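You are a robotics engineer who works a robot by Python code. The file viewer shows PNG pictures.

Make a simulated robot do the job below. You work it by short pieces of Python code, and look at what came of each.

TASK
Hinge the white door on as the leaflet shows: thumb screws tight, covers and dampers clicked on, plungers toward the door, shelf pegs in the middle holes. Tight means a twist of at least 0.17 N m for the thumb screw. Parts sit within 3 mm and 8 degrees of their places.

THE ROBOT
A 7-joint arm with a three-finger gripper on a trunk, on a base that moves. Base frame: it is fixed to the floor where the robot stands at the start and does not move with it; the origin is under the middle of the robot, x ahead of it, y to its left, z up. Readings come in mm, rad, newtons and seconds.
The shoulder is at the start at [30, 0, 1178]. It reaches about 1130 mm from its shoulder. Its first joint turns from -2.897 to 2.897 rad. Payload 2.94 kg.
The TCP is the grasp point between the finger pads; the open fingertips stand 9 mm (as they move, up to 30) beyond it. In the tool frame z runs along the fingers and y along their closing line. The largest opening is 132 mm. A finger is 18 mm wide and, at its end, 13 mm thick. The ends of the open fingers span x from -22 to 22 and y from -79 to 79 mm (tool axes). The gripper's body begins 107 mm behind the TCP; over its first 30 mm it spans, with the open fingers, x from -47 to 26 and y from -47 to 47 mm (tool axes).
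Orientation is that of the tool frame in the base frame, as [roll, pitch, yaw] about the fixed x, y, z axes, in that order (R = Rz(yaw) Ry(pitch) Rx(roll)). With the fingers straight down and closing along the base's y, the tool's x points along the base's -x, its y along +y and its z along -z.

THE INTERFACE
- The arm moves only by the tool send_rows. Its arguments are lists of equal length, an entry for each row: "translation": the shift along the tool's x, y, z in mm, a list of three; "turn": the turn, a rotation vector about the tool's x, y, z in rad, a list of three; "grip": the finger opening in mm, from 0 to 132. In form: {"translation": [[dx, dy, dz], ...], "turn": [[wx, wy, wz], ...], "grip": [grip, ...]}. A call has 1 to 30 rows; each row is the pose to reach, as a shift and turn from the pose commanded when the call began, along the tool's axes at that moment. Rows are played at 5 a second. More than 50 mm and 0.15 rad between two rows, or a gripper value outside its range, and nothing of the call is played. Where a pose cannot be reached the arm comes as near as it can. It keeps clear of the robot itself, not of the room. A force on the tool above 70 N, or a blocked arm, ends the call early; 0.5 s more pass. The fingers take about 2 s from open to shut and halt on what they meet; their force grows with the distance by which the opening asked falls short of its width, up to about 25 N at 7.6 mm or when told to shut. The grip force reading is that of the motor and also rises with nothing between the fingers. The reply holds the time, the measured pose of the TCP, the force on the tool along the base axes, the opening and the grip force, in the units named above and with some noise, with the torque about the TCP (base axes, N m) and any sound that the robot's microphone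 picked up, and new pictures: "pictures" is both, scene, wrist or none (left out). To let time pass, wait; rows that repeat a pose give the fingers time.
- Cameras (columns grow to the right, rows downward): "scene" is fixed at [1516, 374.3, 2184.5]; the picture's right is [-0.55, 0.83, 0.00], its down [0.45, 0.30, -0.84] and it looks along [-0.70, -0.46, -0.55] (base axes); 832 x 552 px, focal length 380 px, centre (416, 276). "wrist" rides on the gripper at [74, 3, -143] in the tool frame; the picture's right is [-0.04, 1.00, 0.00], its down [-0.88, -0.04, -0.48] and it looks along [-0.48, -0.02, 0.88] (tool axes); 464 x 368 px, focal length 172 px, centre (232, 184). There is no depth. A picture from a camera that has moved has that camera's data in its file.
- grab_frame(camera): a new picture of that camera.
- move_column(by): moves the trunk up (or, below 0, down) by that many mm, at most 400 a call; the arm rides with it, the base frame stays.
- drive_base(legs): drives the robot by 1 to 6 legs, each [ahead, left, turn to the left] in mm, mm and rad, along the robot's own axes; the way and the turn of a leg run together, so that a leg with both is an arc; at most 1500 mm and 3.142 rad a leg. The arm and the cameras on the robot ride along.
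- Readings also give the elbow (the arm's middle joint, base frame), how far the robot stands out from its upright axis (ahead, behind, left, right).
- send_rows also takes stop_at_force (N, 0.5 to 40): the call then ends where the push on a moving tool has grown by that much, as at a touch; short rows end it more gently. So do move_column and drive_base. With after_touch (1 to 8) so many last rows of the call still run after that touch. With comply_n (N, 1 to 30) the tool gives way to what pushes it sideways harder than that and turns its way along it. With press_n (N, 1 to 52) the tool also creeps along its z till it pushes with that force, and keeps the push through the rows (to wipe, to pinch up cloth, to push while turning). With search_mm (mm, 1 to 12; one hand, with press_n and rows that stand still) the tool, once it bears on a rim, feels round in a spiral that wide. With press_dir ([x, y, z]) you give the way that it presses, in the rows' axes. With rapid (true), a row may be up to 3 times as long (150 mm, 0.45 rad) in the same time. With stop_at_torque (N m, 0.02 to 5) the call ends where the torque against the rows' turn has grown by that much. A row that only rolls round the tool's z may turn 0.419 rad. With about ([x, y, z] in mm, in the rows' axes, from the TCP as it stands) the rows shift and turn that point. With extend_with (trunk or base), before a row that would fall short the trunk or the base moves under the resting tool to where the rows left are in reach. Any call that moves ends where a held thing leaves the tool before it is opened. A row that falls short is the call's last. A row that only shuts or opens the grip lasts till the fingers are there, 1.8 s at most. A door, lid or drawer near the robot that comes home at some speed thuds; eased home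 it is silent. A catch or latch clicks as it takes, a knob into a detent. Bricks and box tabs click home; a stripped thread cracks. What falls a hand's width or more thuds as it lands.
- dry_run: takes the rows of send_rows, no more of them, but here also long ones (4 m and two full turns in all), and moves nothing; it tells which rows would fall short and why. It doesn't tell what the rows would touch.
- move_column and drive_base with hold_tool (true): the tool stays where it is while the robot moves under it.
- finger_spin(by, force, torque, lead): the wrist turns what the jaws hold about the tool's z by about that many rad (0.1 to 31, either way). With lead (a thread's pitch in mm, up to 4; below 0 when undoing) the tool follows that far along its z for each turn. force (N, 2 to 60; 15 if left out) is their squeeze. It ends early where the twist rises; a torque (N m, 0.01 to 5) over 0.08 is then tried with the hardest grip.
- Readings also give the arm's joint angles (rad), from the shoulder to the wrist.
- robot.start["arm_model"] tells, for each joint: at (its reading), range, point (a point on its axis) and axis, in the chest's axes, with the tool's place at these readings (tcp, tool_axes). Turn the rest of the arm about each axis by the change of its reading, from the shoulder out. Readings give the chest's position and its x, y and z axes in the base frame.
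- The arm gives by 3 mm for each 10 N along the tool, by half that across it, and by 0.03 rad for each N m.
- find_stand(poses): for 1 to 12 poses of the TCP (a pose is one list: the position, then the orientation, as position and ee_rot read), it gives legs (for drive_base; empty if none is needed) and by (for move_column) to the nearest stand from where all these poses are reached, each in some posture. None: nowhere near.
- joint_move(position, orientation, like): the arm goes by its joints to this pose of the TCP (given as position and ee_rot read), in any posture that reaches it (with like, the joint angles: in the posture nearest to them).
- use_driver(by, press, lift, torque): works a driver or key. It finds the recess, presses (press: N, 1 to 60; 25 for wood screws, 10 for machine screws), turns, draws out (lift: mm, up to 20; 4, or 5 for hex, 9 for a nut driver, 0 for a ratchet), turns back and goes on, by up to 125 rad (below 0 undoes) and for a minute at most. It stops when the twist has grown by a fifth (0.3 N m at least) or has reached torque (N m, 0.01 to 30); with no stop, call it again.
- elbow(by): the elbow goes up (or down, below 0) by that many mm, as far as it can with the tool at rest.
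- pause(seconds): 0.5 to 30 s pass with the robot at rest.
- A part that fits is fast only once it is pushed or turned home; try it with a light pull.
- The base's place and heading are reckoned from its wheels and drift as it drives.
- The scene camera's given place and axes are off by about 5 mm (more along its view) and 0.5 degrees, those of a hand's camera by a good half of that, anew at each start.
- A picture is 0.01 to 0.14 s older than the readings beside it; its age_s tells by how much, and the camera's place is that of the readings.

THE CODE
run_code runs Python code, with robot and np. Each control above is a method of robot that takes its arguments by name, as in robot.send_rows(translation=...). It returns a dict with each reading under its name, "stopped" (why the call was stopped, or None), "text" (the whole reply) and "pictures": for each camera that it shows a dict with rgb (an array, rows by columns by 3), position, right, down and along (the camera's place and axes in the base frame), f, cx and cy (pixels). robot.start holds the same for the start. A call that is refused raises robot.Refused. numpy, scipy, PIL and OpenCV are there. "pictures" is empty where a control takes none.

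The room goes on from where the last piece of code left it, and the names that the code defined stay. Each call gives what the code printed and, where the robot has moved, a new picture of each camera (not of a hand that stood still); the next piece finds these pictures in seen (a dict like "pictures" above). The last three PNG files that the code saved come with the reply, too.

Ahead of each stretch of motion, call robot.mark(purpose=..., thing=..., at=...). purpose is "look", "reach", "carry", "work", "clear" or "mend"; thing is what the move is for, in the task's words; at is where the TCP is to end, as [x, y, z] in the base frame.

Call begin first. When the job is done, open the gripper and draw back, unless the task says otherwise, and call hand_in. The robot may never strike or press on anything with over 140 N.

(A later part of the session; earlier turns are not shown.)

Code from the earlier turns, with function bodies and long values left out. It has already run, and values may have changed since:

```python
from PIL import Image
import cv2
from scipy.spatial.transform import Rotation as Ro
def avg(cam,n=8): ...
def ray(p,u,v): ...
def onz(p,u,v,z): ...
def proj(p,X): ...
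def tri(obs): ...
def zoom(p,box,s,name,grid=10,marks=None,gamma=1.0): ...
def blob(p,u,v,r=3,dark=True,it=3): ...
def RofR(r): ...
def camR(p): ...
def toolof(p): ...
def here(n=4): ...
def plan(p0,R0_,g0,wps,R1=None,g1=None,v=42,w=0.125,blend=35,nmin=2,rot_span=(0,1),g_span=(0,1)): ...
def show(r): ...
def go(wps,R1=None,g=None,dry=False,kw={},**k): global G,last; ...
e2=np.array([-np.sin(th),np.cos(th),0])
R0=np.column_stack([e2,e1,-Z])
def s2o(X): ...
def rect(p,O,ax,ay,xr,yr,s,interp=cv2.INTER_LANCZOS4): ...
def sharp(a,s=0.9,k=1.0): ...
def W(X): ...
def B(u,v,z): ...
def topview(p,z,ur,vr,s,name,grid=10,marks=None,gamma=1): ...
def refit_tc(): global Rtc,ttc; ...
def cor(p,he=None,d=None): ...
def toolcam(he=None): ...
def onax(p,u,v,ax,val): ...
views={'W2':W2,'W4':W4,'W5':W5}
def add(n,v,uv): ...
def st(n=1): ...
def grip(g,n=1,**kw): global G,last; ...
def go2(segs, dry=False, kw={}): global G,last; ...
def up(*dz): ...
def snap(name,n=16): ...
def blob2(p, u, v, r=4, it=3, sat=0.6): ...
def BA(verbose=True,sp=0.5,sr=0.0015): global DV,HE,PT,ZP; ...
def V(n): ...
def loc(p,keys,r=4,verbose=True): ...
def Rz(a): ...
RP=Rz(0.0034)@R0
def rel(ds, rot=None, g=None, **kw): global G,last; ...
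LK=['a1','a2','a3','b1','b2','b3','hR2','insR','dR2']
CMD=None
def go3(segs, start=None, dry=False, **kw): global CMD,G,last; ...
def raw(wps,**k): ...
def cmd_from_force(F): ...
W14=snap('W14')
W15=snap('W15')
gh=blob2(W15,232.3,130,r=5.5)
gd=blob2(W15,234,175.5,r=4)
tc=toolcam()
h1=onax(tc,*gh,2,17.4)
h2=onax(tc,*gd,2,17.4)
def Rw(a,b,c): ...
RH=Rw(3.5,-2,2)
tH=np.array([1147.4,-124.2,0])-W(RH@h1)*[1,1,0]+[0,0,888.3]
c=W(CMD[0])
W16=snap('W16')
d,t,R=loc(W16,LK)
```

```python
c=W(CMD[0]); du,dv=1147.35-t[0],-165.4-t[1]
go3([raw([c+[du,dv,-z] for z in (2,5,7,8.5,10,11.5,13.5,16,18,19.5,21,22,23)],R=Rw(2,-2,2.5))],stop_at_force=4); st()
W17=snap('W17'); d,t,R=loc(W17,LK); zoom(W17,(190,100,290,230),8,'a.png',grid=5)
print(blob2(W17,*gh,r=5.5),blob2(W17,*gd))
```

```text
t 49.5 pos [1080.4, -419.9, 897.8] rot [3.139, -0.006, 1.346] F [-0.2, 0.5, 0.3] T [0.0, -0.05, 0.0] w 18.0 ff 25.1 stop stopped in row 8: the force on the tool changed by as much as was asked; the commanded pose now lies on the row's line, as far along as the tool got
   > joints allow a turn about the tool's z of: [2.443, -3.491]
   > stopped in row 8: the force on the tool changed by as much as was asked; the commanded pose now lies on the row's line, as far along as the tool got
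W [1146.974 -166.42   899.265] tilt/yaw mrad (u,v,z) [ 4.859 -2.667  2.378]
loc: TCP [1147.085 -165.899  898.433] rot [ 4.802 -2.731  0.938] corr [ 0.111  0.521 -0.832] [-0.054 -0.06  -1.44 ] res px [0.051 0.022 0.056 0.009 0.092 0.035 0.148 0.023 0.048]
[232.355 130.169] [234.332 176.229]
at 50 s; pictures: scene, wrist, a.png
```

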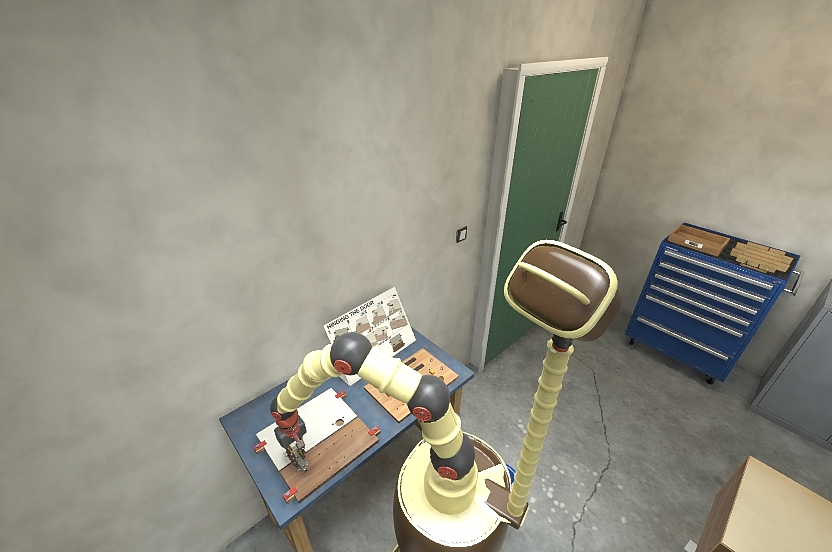

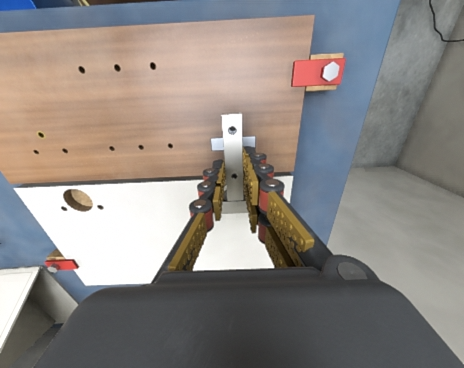

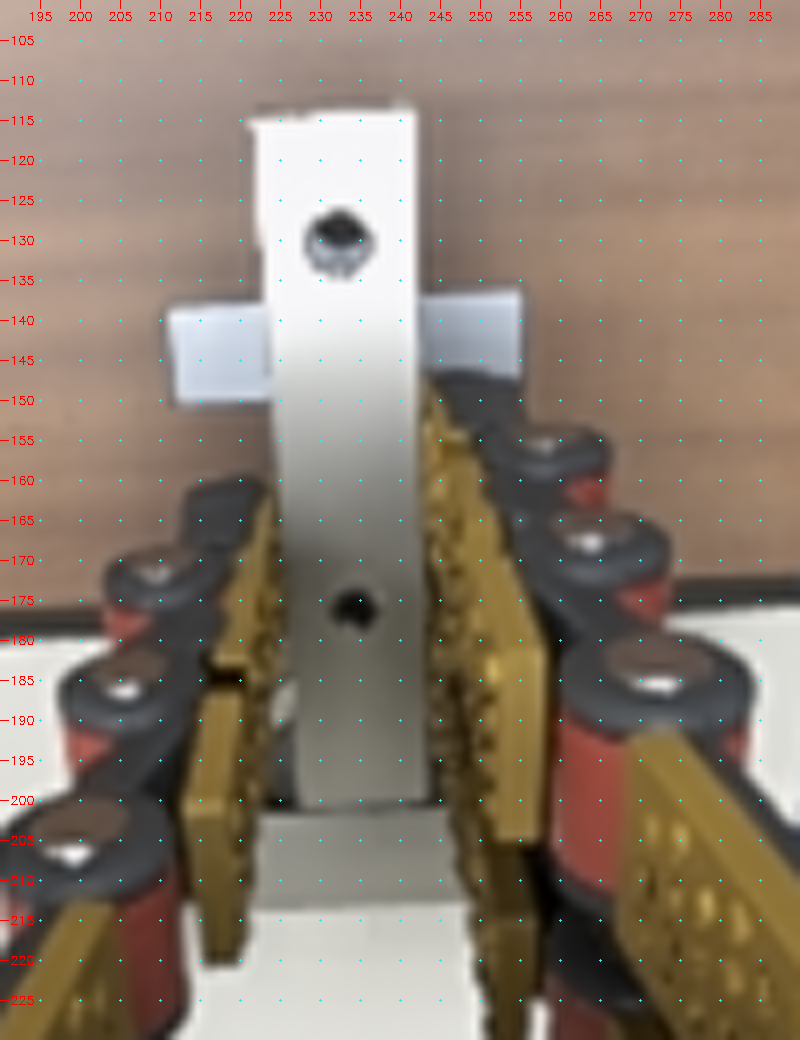

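```python
robot.mark(purpose='work',thing='hinge',at=B(*tH).tolist())
rel([(0.25,0.8,0.2)]+[(0.25,0.8,-z) for z in (0.7,2,3.5,5.5,7.5,9,10,11,12)],stop_at_force=5); st()
W18=snap('W18'); d,t,R=loc(W18,LK); zoom(W18,(190,100,290,230),8,'a.png',grid=5)
print(blob2(W18,*gh,r=5.5),blob2(W18,*gd))
```

```text
t 52.0 pos [1082.5, -418.9, 889.4] rot [3.139, -0.006, 1.346] F [-0.6, 0.0, -0.1] T [0.02, 0.0, 0.04] w 18.0 ff 24.6 stop stopped in row 10: the force on the tool changed by as much as was asked; the commanded pose now lies on the row's line, as far along as the tool got
   > joints allow a turn about the tool's z of: [2.443, -3.491]
   > stopped in row 10: the force on the tool changed by as much as was asked; the commanded pose now lies on the row's line, as far along as the tool got
W [1146.966 -164.638  891.097] tilt/yaw mrad (u,v,z) [ 5.796 -2.337  2.508]
loc: TCP [1147.129 -165.131  890.094] rot [ 5.473 -2.862  0.543] corr [ 0.162 -0.494 -1.003] [-0.32  -0.52  -1.967] res px [0.028 0.026 0.022 0.029 0.083 0.059 0.062 0.043 0.046]
[232.224 130.398] [234.327 176.114]
at 52 s; pictures: scene, wrist, a.png
```

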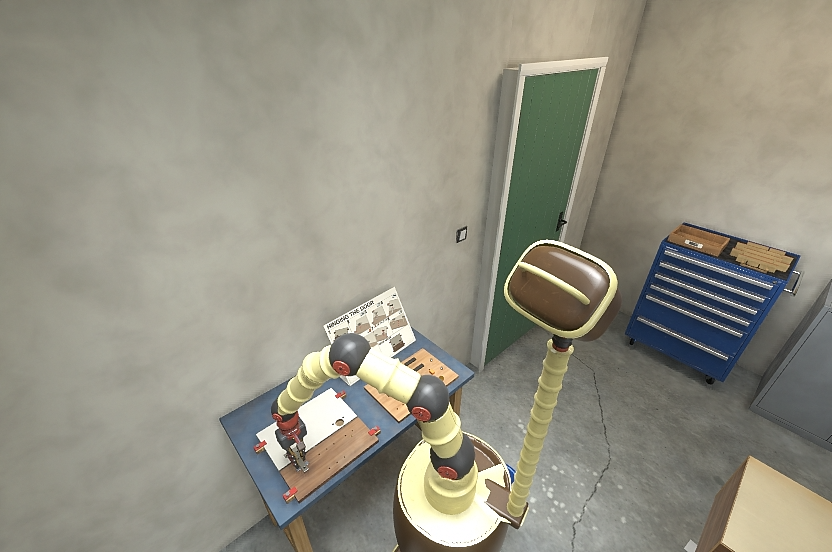

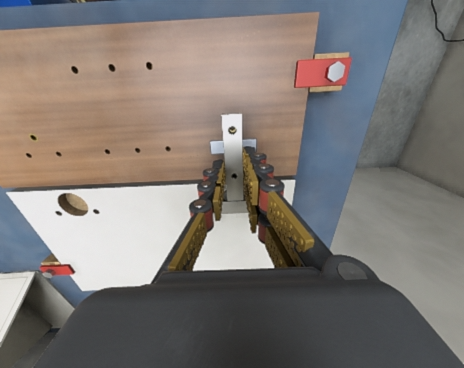

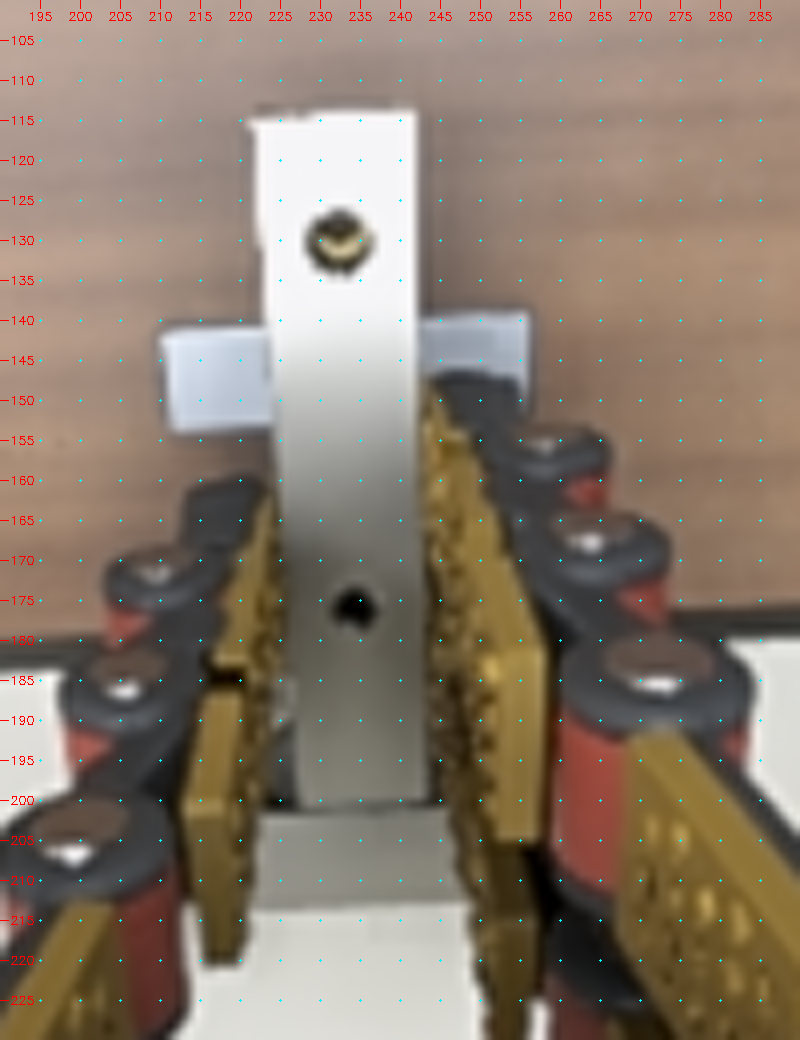

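```python
a=W(here(1)[0]); CMD=None
robot.mark(purpose='clear',thing='hinge',at=B(*(a+[0,0,22])).tolist())
go3([raw([a+[0,0,.2]],g=30),raw([a+[0,0,6]],g=38),raw([a+[0,0,15]],g=55),raw([a+[0,0,22]],g=80)])
W19=snap('W19'); d19,t,R=loc(W19,LK[:2]+LK[3:]); zoom(W19,(180,100,290,230),8,'a.png',grid=5)
topview(V('W13'),862,(470,570),(-290,-190),8,'b.png',grid=5)
topview(V('W5'),862,(470,570),(-290,-190),8,'c.png',grid=5)
```

```text
t 53.7 pos [1080.1, -417.3, 911.8] rot [3.135, -0.001, 1.344] F [-0.8, 0.1, -0.2] T [-0.02, 0.01, 0.01] w 79.9 ff 0.0 stop None
   > joints allow a turn about the tool's z of: [2.443, -3.491]
rows 4 actual-cmd [-1.12   0.745  0.032] [-3.32  -4.642  0.492]
loc: TCP [1146.386 -164.276  912.64 ] rot [ 1.678 -6.881  1.838] corr [ 0.54  -0.383 -0.489] [-0.789  0.093 -1.183] res px [0.053 0.087 0.022 0.063 0.002 0.067 0.01  0.053]
at 54 s; pictures: scene, wrist, a.png, b.png, c.png
```

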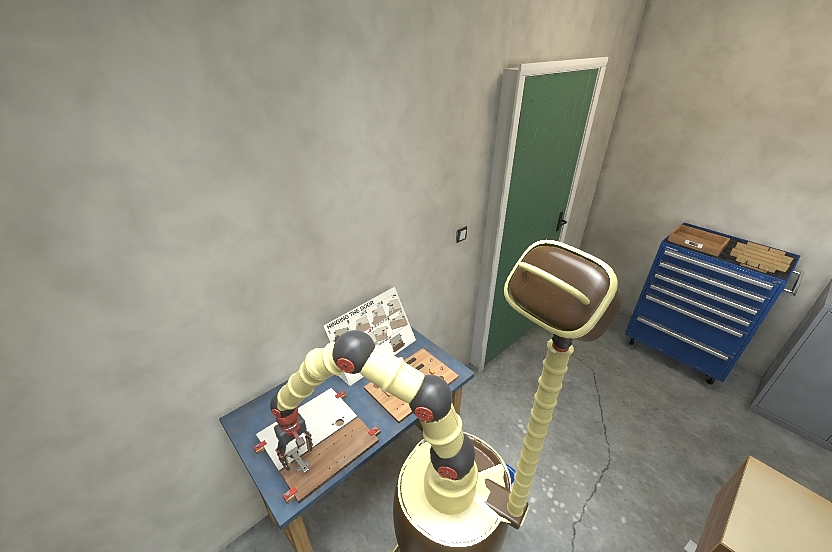

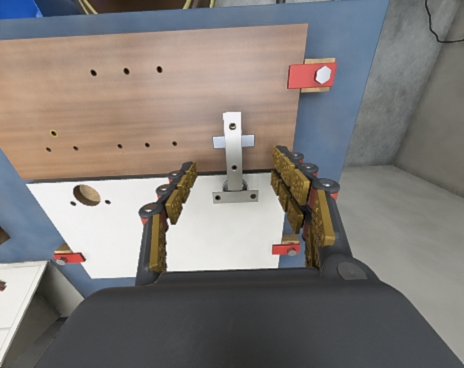

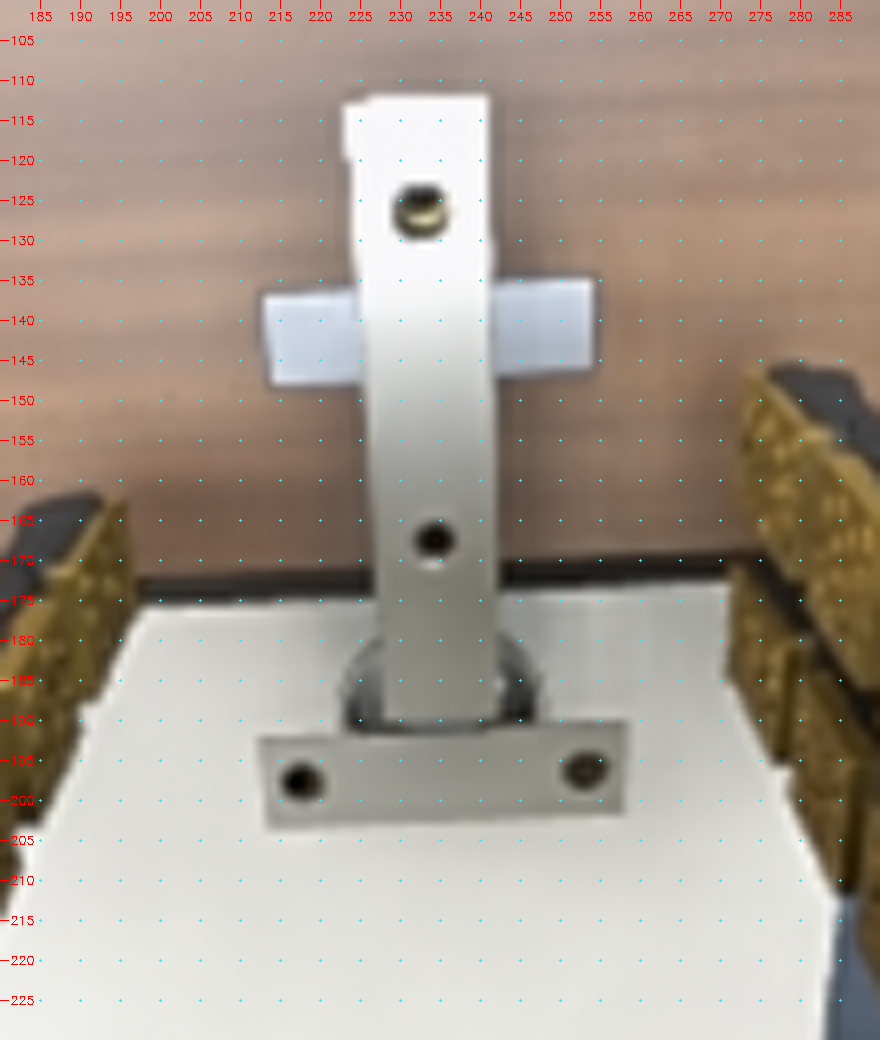

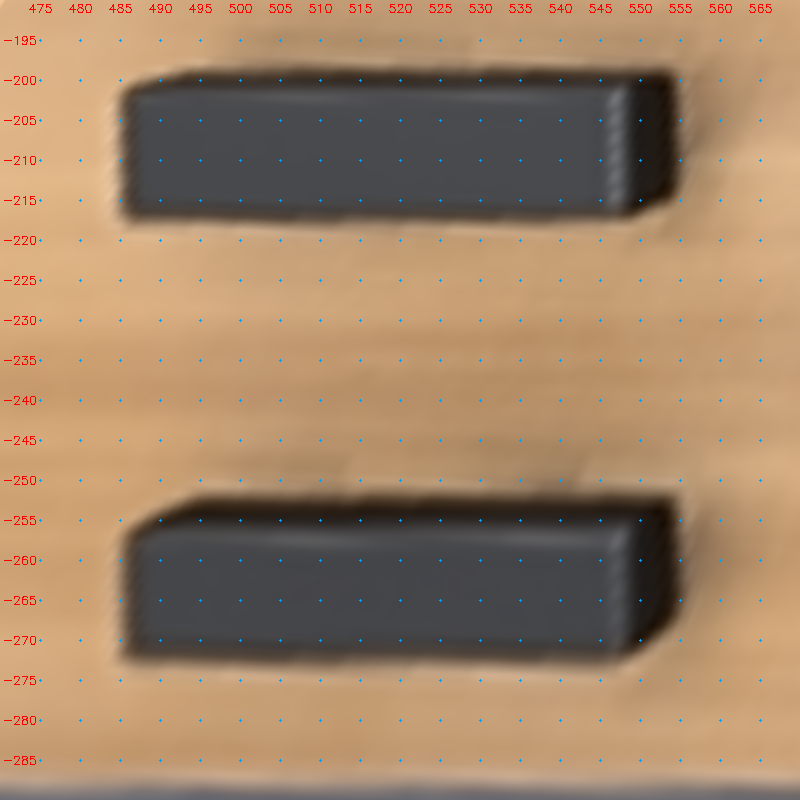

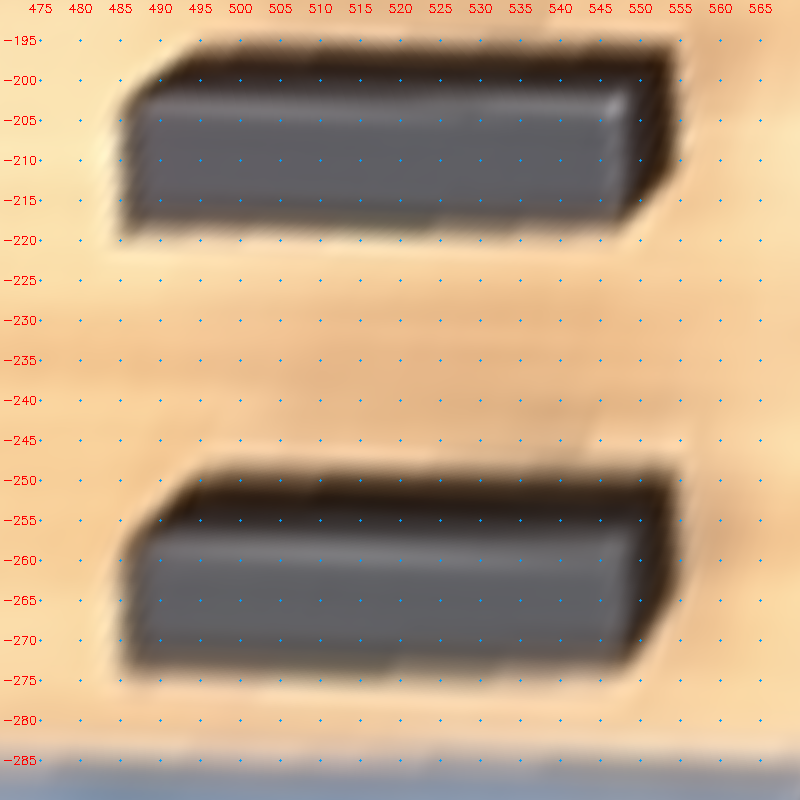

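```python
q=cor(W19,d=d19); DV['W19']=d19
def onv(p,u,v,val):
    d=ray(p,u,v); return W(p['position']+d*(val-p['position']@e2)/(d@e2))
print(onv(q,217.7,197.7,-217.95),onv(q,253,196.3,-217.9),W(onz(q,234.3,167.6,870.5)),W(onz(q,232.5,126.4,870.5)))
tc=toolcam()
for x,uv in [(22,(273.3,146)),(-4,(271.3,170.3)),(-22,(270.3,184.7)),(9,(195.7,162.3)),(-9,(197.7,177.5))]: print(onax(tc,*uv,0,x))
robot.mark(purpose='reach',thing='cover',at=B(519.5,-208,885).tolist())
go3([dict(wps=[(1100,-170,922),(560,-205,920),(519.5,-208,904)],R=RP,g=80,blend=30),raw([(519.5,-208,902)])]); st()
W20=snap('W20'); zoom(W20,(0,0,464,280),4,'b.png',grid=20)
```

```text
[1123.196 -217.95   858.729] [1171.085 -217.9    859.049] [1147.213 -169.847  870.5  ] [1147.015 -123.62   870.5  ]
[22.    40.933 28.579]
[-4.    40.176 26.586]
[-22.     40.319  27.122]
[  9.    -39.609  26.288]
[ -9.    -40.115  26.822]
t 58.6 pos [462.1, -316.6, 897.5] rot [3.134, 0.002, 1.346] F [0.2, 0.1, -0.1] T [-0.02, 0.03, 0.0] w 79.9 ff 0.0 stop None
   > joints allow a turn about the tool's z of: [3.491, -2.269]
rows 19 actual-cmd [ 1.14   2.915 -4.479] [-1.493 -8.373 -0.587]
W [ 520.64  -205.085  897.521] tilt/yaw mrad (u,v,z) [-1.507 -8.371  2.813]
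at 59 s; pictures: scene, wrist, b.png
```

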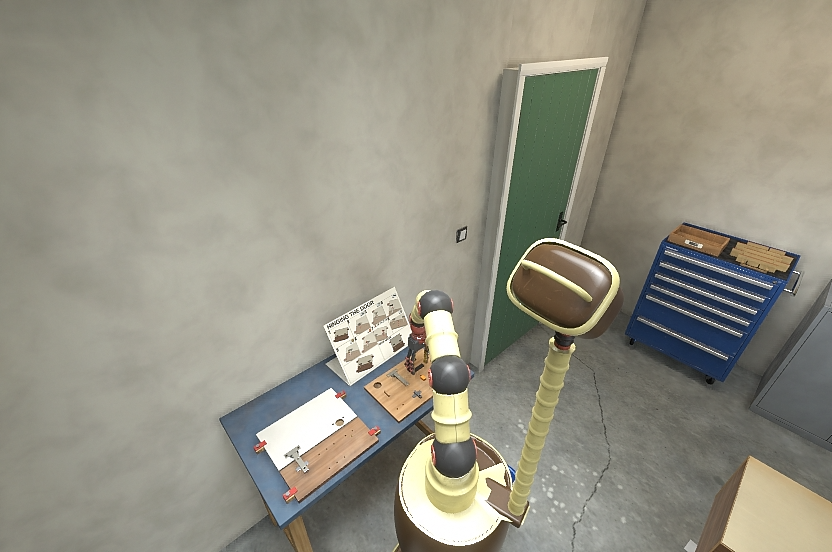

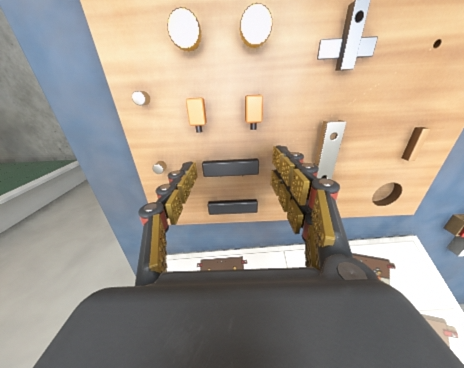

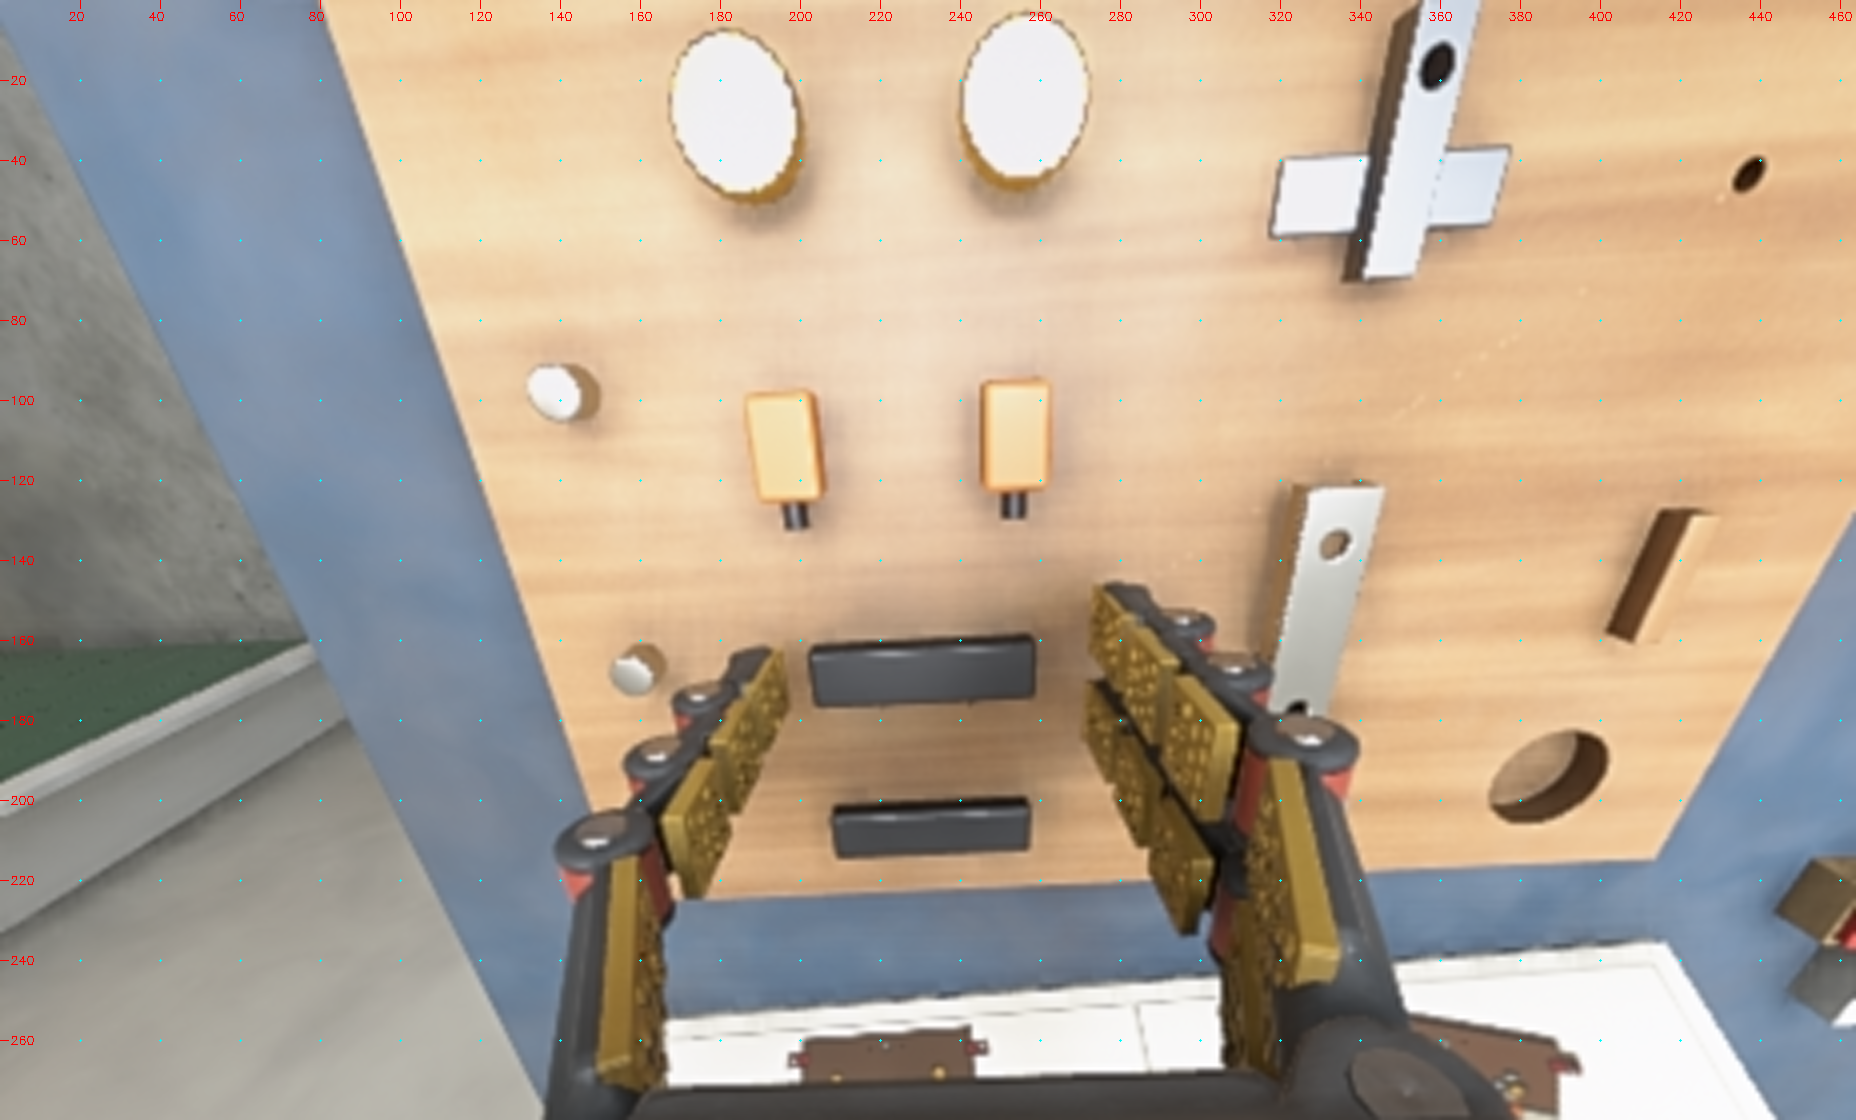

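```python
for n,uv in dict(gRh=(333.7,135.8),pRh=(359.2,16.3),wing=(372.7,56.2),wing2=(320.5,39.5)).items(): add(n,'W20',uv)
add('k1','W20',blob2(W20,437.3,43.5,r=7))
add('pg1','W20',(138.6,98)); add('pg1','W4',(30.7,110.5))
add('pg2','W20',(158.2,168.8)); add('pg2','W4',(62.5,167.8)); add('pg2','W5',(42.2,241.5))
add('s1','W20',(256.4,23.7)); add('s1','W4',(103.6,54.7)); add('s2','W20',(183.4,27.8)); add('s2','W4',(48,58))
add('bdc2','W20',(413.7,214.5)); add('bdc2','W4',(301,207)); 
BA()
topview(V('W20'),864,(420,580),(-290,-60),6,'a.png',grid=5)
topview(V('W4'),864,(420,580),(-290,-60),6,'b.png',grid=5)
```

```text
HE [-0.712 -3.31  -0.347] [-5.08  -2.479  0.855] sd [0.586 0.31  1.059] [1.164 1.697 1.068] [  0.871   0.028 857.364] rms 0.49077311543515595
W2 [-0.152 -0.036 -0.199] [-0.019  0.355  1.176]
W4 [-0.051 -0.289 -0.786] [0.176 0.167 0.123]
W5 [-0.001  0.654  0.178] [-0.46   0.047  0.255]
W8 [ 0.138 -0.81   0.503] [-0.542  0.17  -0.939]
W9 [ 0.343  0.022 -0.475] [-0.177 -1.031 -1.221]
W12 [-0.233  0.792  0.24 ] [0.307 0.526 1.074]
W13 [-0.372 -0.511 -0.04 ] [-0.436 -1.492  0.315]
W20 [0.303 0.238 0.468] [ 0.561  0.906 -0.695]
hR1 [ 931.496 -142.387  857.308]
hR2 [ 963.5   -142.357  857.328]
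hL1 [1131.391 -141.997  857.354]
hL2 [1163.328 -141.992  857.353]
a1 [1015.479 -142.239  857.353]
a2 [1047.501 -142.204  857.382]
a3 [1079.454 -142.111  857.375]
b1 [1015.355  -70.378  857.344]
b2 [1047.385  -70.372  857.381]
b3 [1079.26   -70.249  857.365]
dR1 [ 923.653 -218.506  857.325]
dR2 [ 971.715 -218.274  857.405]
dL1 [1123.476 -217.924  857.37 ]
dL2 [1171.535 -217.827  857.352]
pLh [717.305 -85.28  864.772]
pRh [622.295 -85.459 864.251]
gLh [ 717.57  -175.455  868.673]
gLd [ 717.85  -221.963  868.352]
gRh [ 622.603 -175.843  867.507]
fl1 [ 693.885 -270.19   856.058]
fl2 [ 742.406 -270.485  855.549]
bdc [ 407.379 -294.363  854.305]
wing [ 646.386 -110.236  856.868]
wing2 [598.638 -96.985 856.419]
insR [ 947.361 -124.568  857.483]
insL [1147.356 -124.142  857.358]
gRd [ 622.933 -221.692  868.361]
fl3 [ 598.353 -271.07   854.762]
k1 [ 701.411 -103.494  854.617]
pg1 [ 437.619 -133.906  865.938]
pg2 [ 438.393 -203.581  866.525]
s1 [542.453 -88.161 869.73 ]
s2 [487.311 -88.38  870.093]
bdc2 [ 767.975 -293.129  854.835]
at 59 s; pictures: a.png, b.png
```

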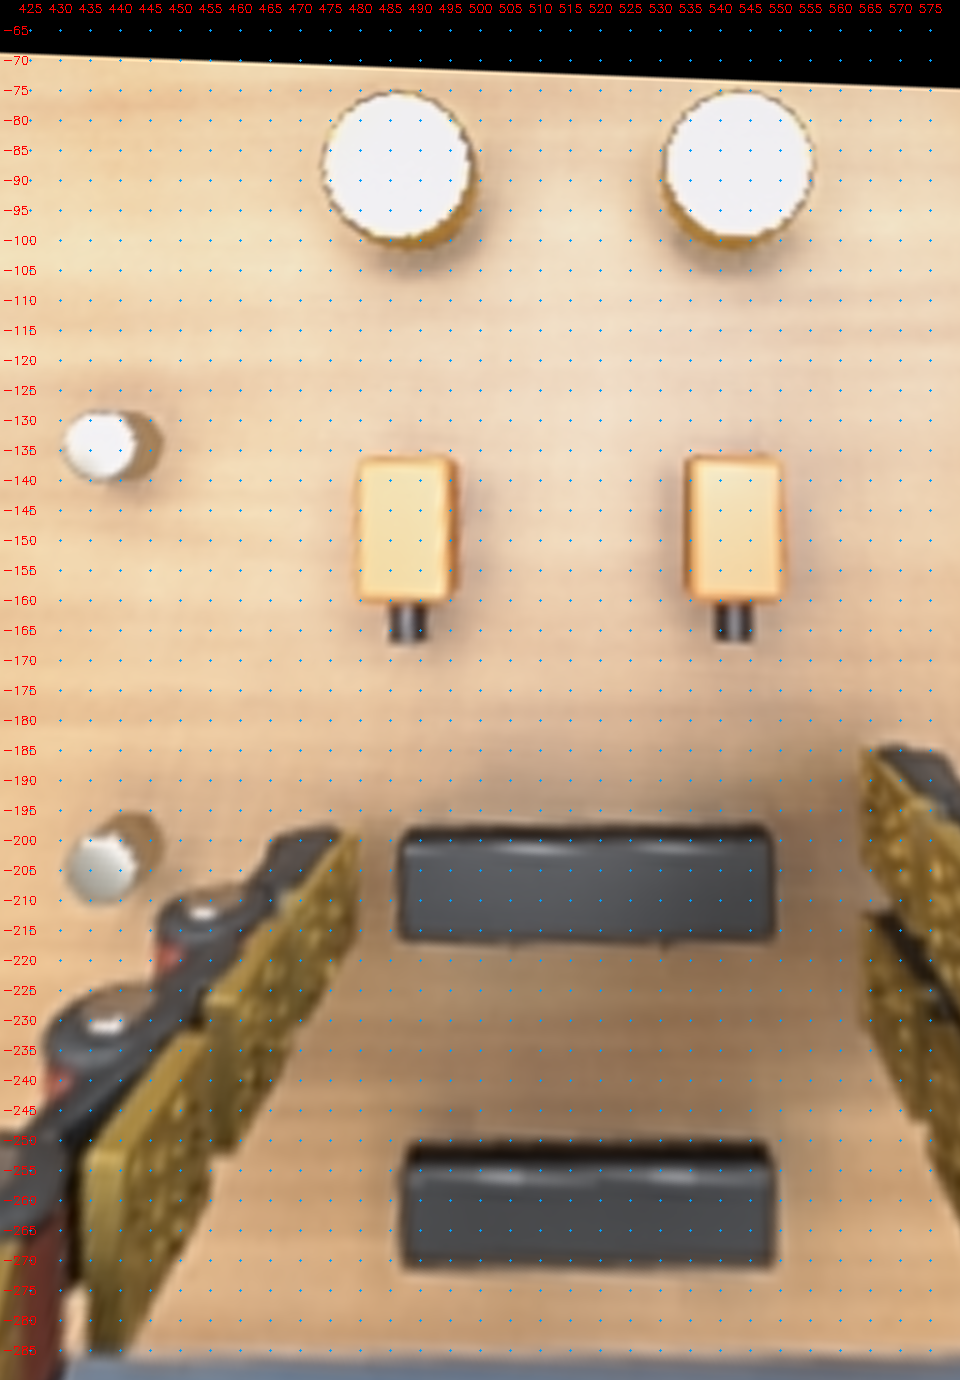

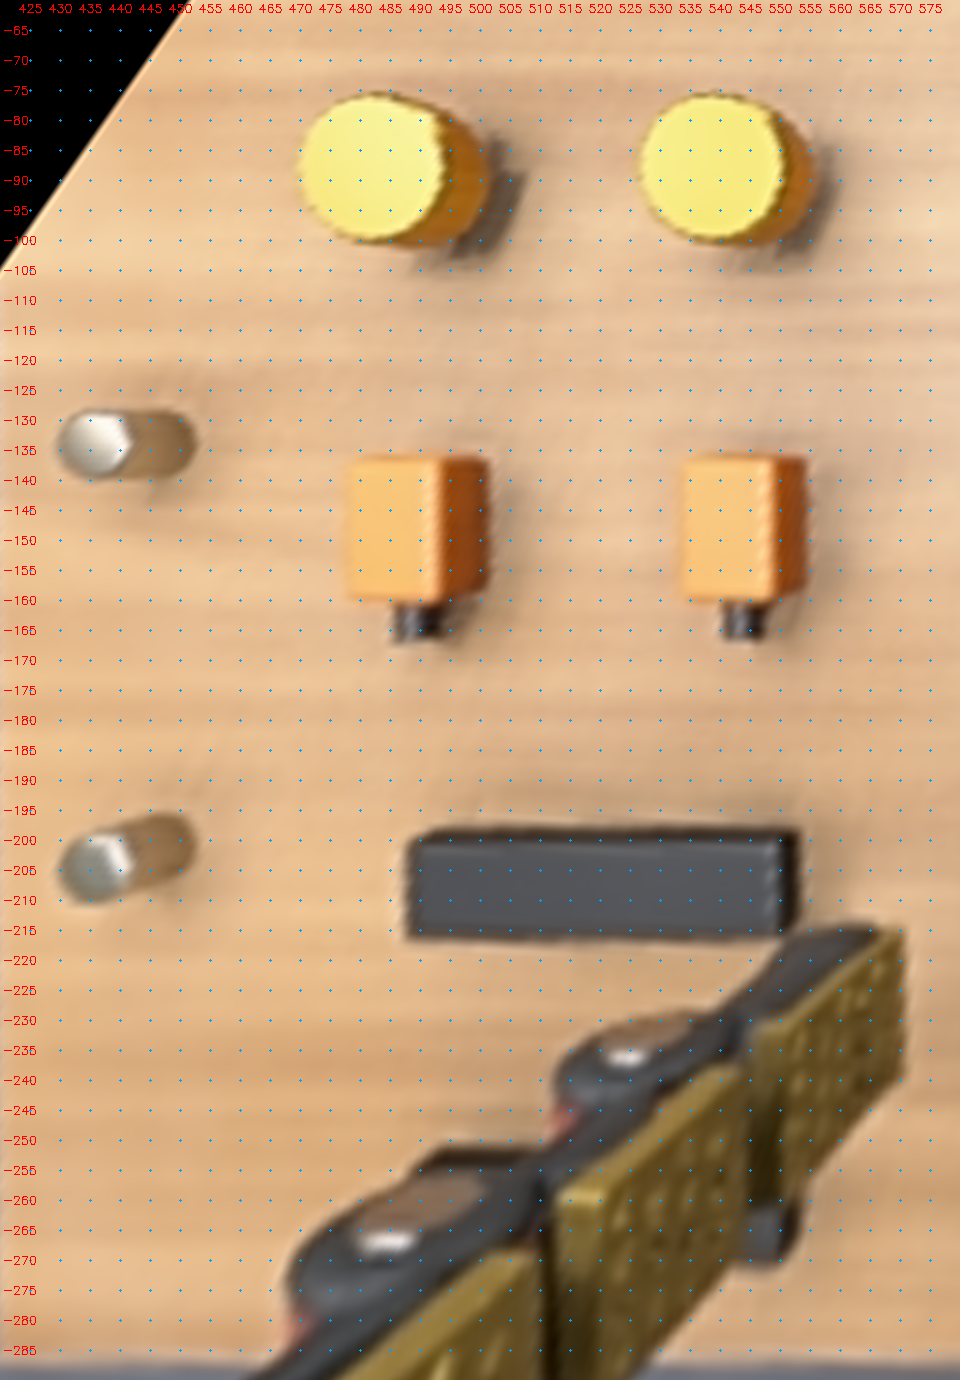

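```python
def truepose(n):
    t,R=toolof(views[n]); d=DV[n]; return t+d[:3],Ro.from_rotvec(d[3:]).as_matrix()@R
go3([dict(wps=[(517.9,-209,893),(517.7,-209.3,885)],R=RP,g=73,v=6,blend=4)],start=truepose('W20'),stop_at_force=5); st()
W21=snap('W21')
def toolview(p,z,xr,yr,s,name,grid=5,gamma=1):
    q=toolcam(); q['rgb']=p['rgb']
    a=rect(q,[0,0,z],np.array([0,1.,0]),np.array([-1.,0,0]),yr,(-xr[1],-xr[0]),s,cv2.INTER_CUBIC); a=(255*(np.clip(a,0,255)/255)**gamma).astype(np.uint8).copy()
    for y in range(int(yr[0]//grid+1)*grid,int(yr[1]),grid):
        X=int((y-yr[0])*s); cv2.putText(a,str(y),(X-8,12),0,0.4,(255,0,0),1)
        for x in range(int(xr[0]//grid+1)*grid,int(xr[1]),grid): cv2.circle(a,(X,int((xr[1]-x)*s)),2 if x==0 or y==0 else 1,(0,255,255),-1)
    for x in range(int(xr[0]//grid+1)*grid,int(xr[1]),grid): cv2.putText(a,str(x),(2,int((xr[1]-x)*s)+4),0,0.4,(255,0,0),1)
    Image.fromarray(a).save(name)
toolview(W21,22.3,(-30,30),(-50,50),12,'a.png')
```

```text
t 60.0 pos [455.6, -320.8, 884.0] rot [3.138, 0.007, 1.345] F [0.4, 0.3, 1.3] T [-0.02, -0.02, -0.01] w 73.8 ff 0.0 stop None
   > joints allow a turn about the tool's z of: [3.491, -2.269]
rows 5 actual-cmd [-1.761 -0.483 -1.3  ] [-3.613 -0.592 -1.783]
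W [ 515.939 -209.783  883.7  ] tilt/yaw mrad (u,v,z) [-3.614 -0.586  1.616]
at 60 s; pictures: scene, wrist, a.png
```

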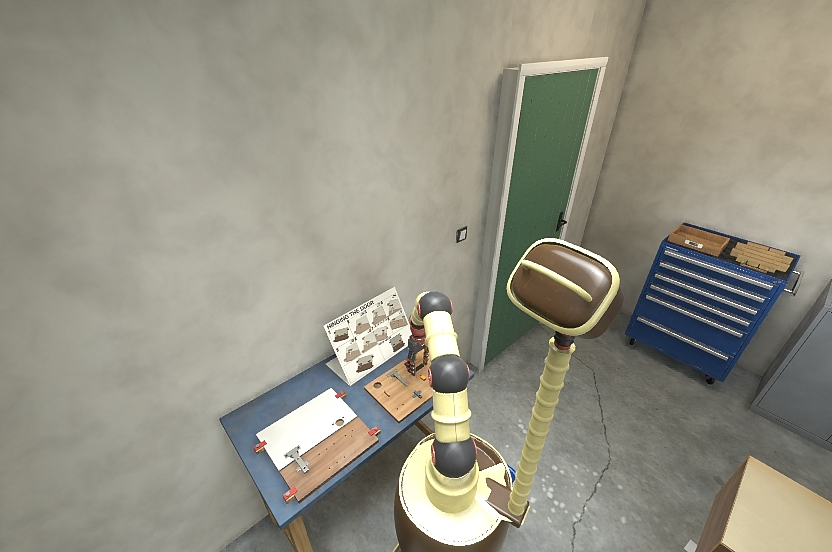

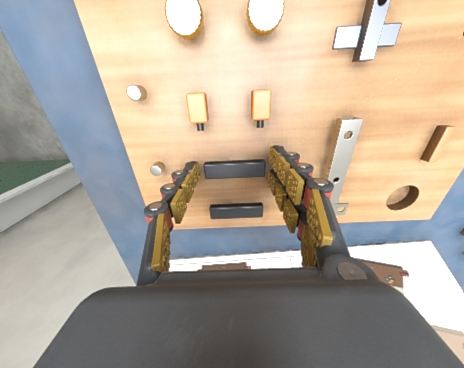

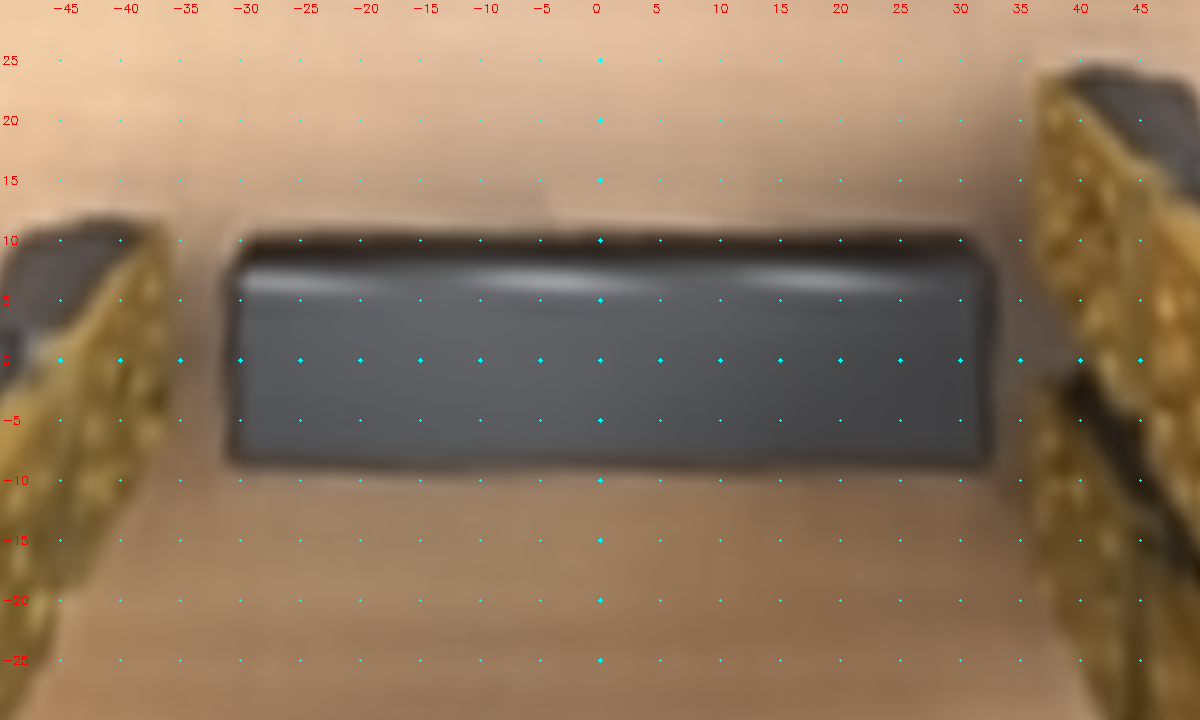

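```python
c=W(CMD[0])+[0.8,0,1.3]
go3([raw([c],g=66),raw([c]*2,g=0)]); st()
W22=snap('W22'); toolview(W22,22.3,(-30,30),(-50,50),12,'a.png')
```

```text
t 61.5 pos [457.6, -322.7, 886.8] rot [-3.14, 0.007, 1.345] F [0.1, 1.1, 0.7] T [-0.02, 0.0, -0.01] w 63.9 ff 24.8 stop None
   > mean force: [-0.11, 0.01, 0.55]
   > joints allow a turn about the tool's z of: [3.491, -2.269]
rows 3 actual-cmd [ 1.013 -0.91  -0.284] [-7.607  3.852 -1.329]
W [ 519.513 -210.21   886.016] tilt/yaw mrad (u,v,z) [-7.6    3.865  2.071]
at 62 s; pictures: scene, wrist, a.png
```

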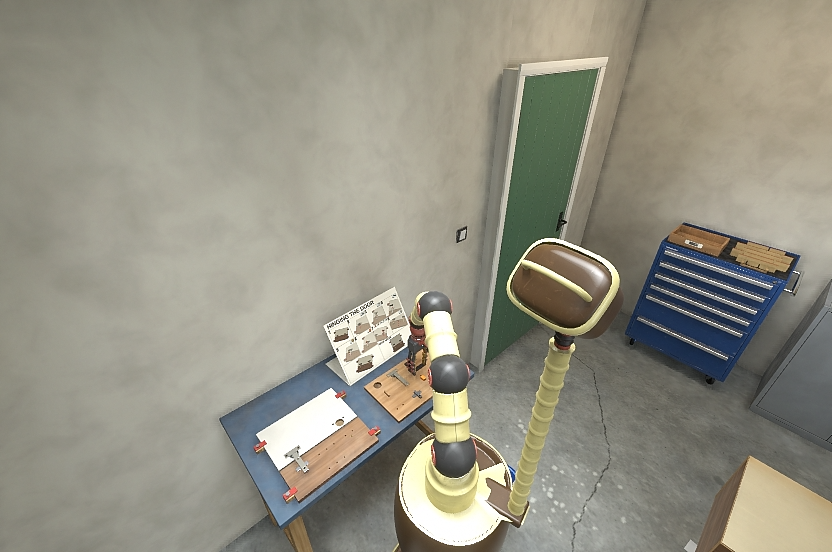

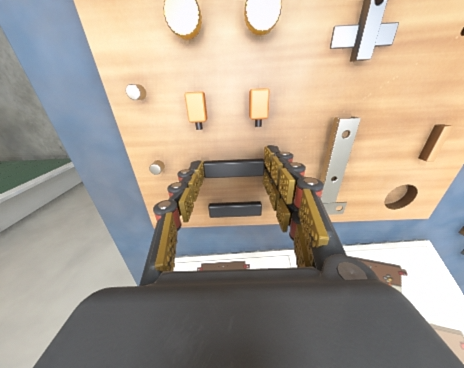

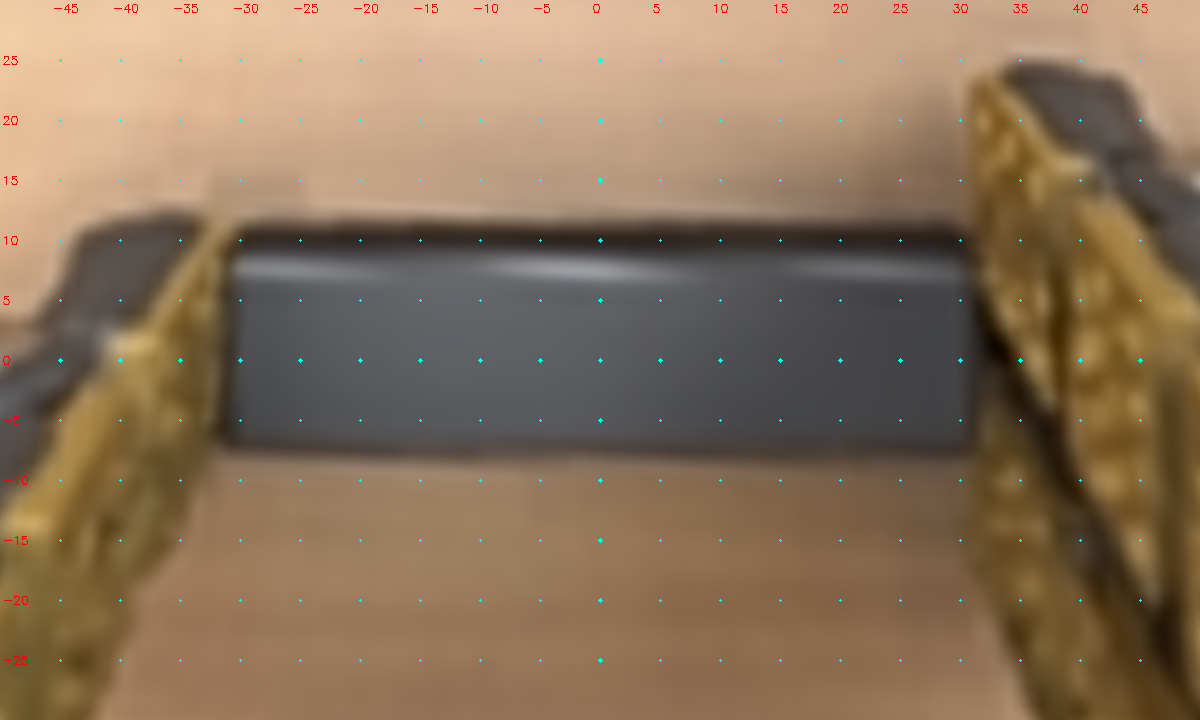

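```python
tC=np.array([1147.4,-218.3,890]); RC=Rw(-3,0,3)
robot.mark(purpose='carry',thing='cover',at=B(*tC).tolist())
c=W(CMD[0])
go3([raw([c+[0,0,z] for z in(3,8,15)]),dict(wps=[c+[0,0,42],(1125,-220,930),(tC[0],tC[1],910)],R=RC,blend=22),raw([(tC[0],tC[1],908.5),(tC[0],tC[1],907.5)])]); st()
W23=snap('W23'); LK2=['a1','a2','a3','b1','b2','b3','hR2','insR','dR2']; DV['W23'],t,R=loc(W23,LK2,r=4.5); toolview(W23,22.3,(-30,60),(-50,50),10,'a.png')
```

```text
t 67.5 pos [1067.8, -473.3, 904.5] rot [-3.141, 0.003, 1.344] F [0.0, 0.4, -1.2] T [0.0, -0.02, -0.01] w 63.9 ff 24.4 stop None
   > joints allow a turn about the tool's z of: [2.443, -3.491]
rows 24 actual-cmd [-1.205 -2.255 -2.282] [-0.791  0.6   -2.07 ]
W [1146.195 -220.555  905.218] tilt/yaw mrad (u,v,z) [-3.79   0.604  0.931]
numpy/_core/fromnumeric.py:3860: RuntimeWarning: Mean of empty slice.
  return _methods._mean(a, axis=axis, dtype=dtype,
numpy/_core/_methods.py:144: RuntimeWarning: invalid value encountered in scalar divide
  ret = ret.dtype.type(ret / rcount)
Traceback (most recent call last):
  File "code41", line 6, in <module>
    W23=snap('W23'); LK2=['a1','a2','a3','b1','b2','b3','hR2','insR','dR2']; DV['W23'],t,R=loc(W23,LK2,r=4.5); toolview(W23,22.3,(-30,60),(-50,50),10,'a.png')
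                                                                                           ~~~^^^^^^^^^^^^^^^
  File "code26", line 6, in loc
    s=least_squares(lambda d:np.r_[((proj(cor(p,d=d),X)-uv)/0.15).ravel(),d[:3]/0.7,d[3:]/0.002],d,x_scale='jac',loss='soft_l1',f_scale=2); d=s.x
ValueError: Residuals are not finite in the initial point.
at 67 s; pictures: scene, wrist
```

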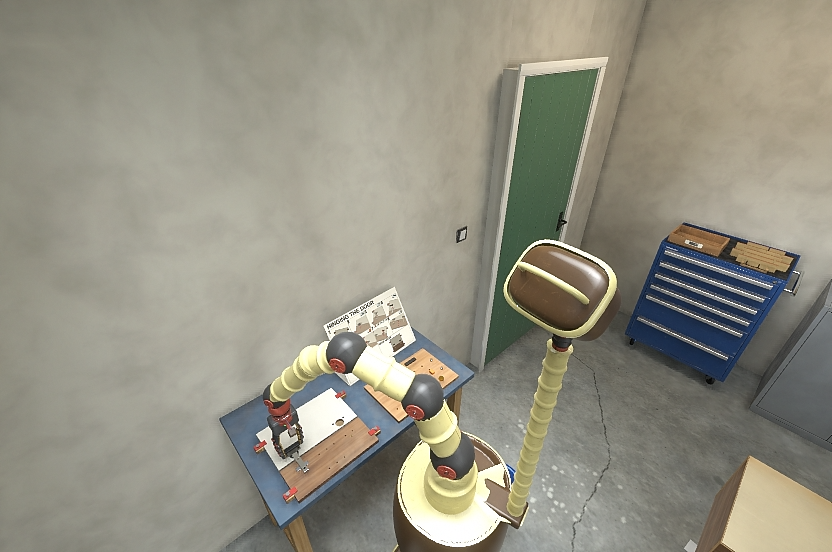

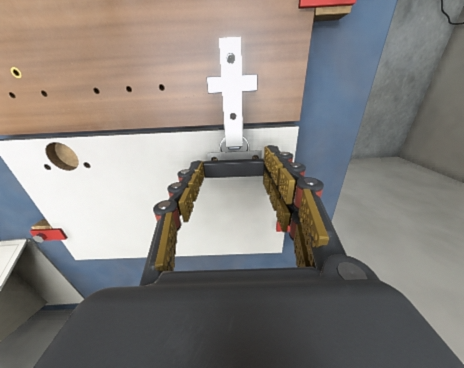

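```python
PT['LD']=np.array([1147.25,-169.85,870.5]); 
LK2=['a1','a2','a3','hR1','hR2','dR1','dR2','LD']; DV['W23'],t,R=loc(W23,LK2,r=5); toolview(W23,22.3,(-30,60),(-50,50),10,'a.png')
topview(V('W23'),858.9,(1105,1190),(-240,-180),12,'b.png',grid=5)
```

```text
loc: TCP [1145.988 -220.887  905.673] rot [-2.606  0.751  0.611] corr [-0.206 -0.333  0.455] [ 1.184  0.147 -0.321] res px [0.06  0.039 0.093 0.026 0.055 0.048 0.074 0.127]
at 67 s; pictures: a.png, b.png
```

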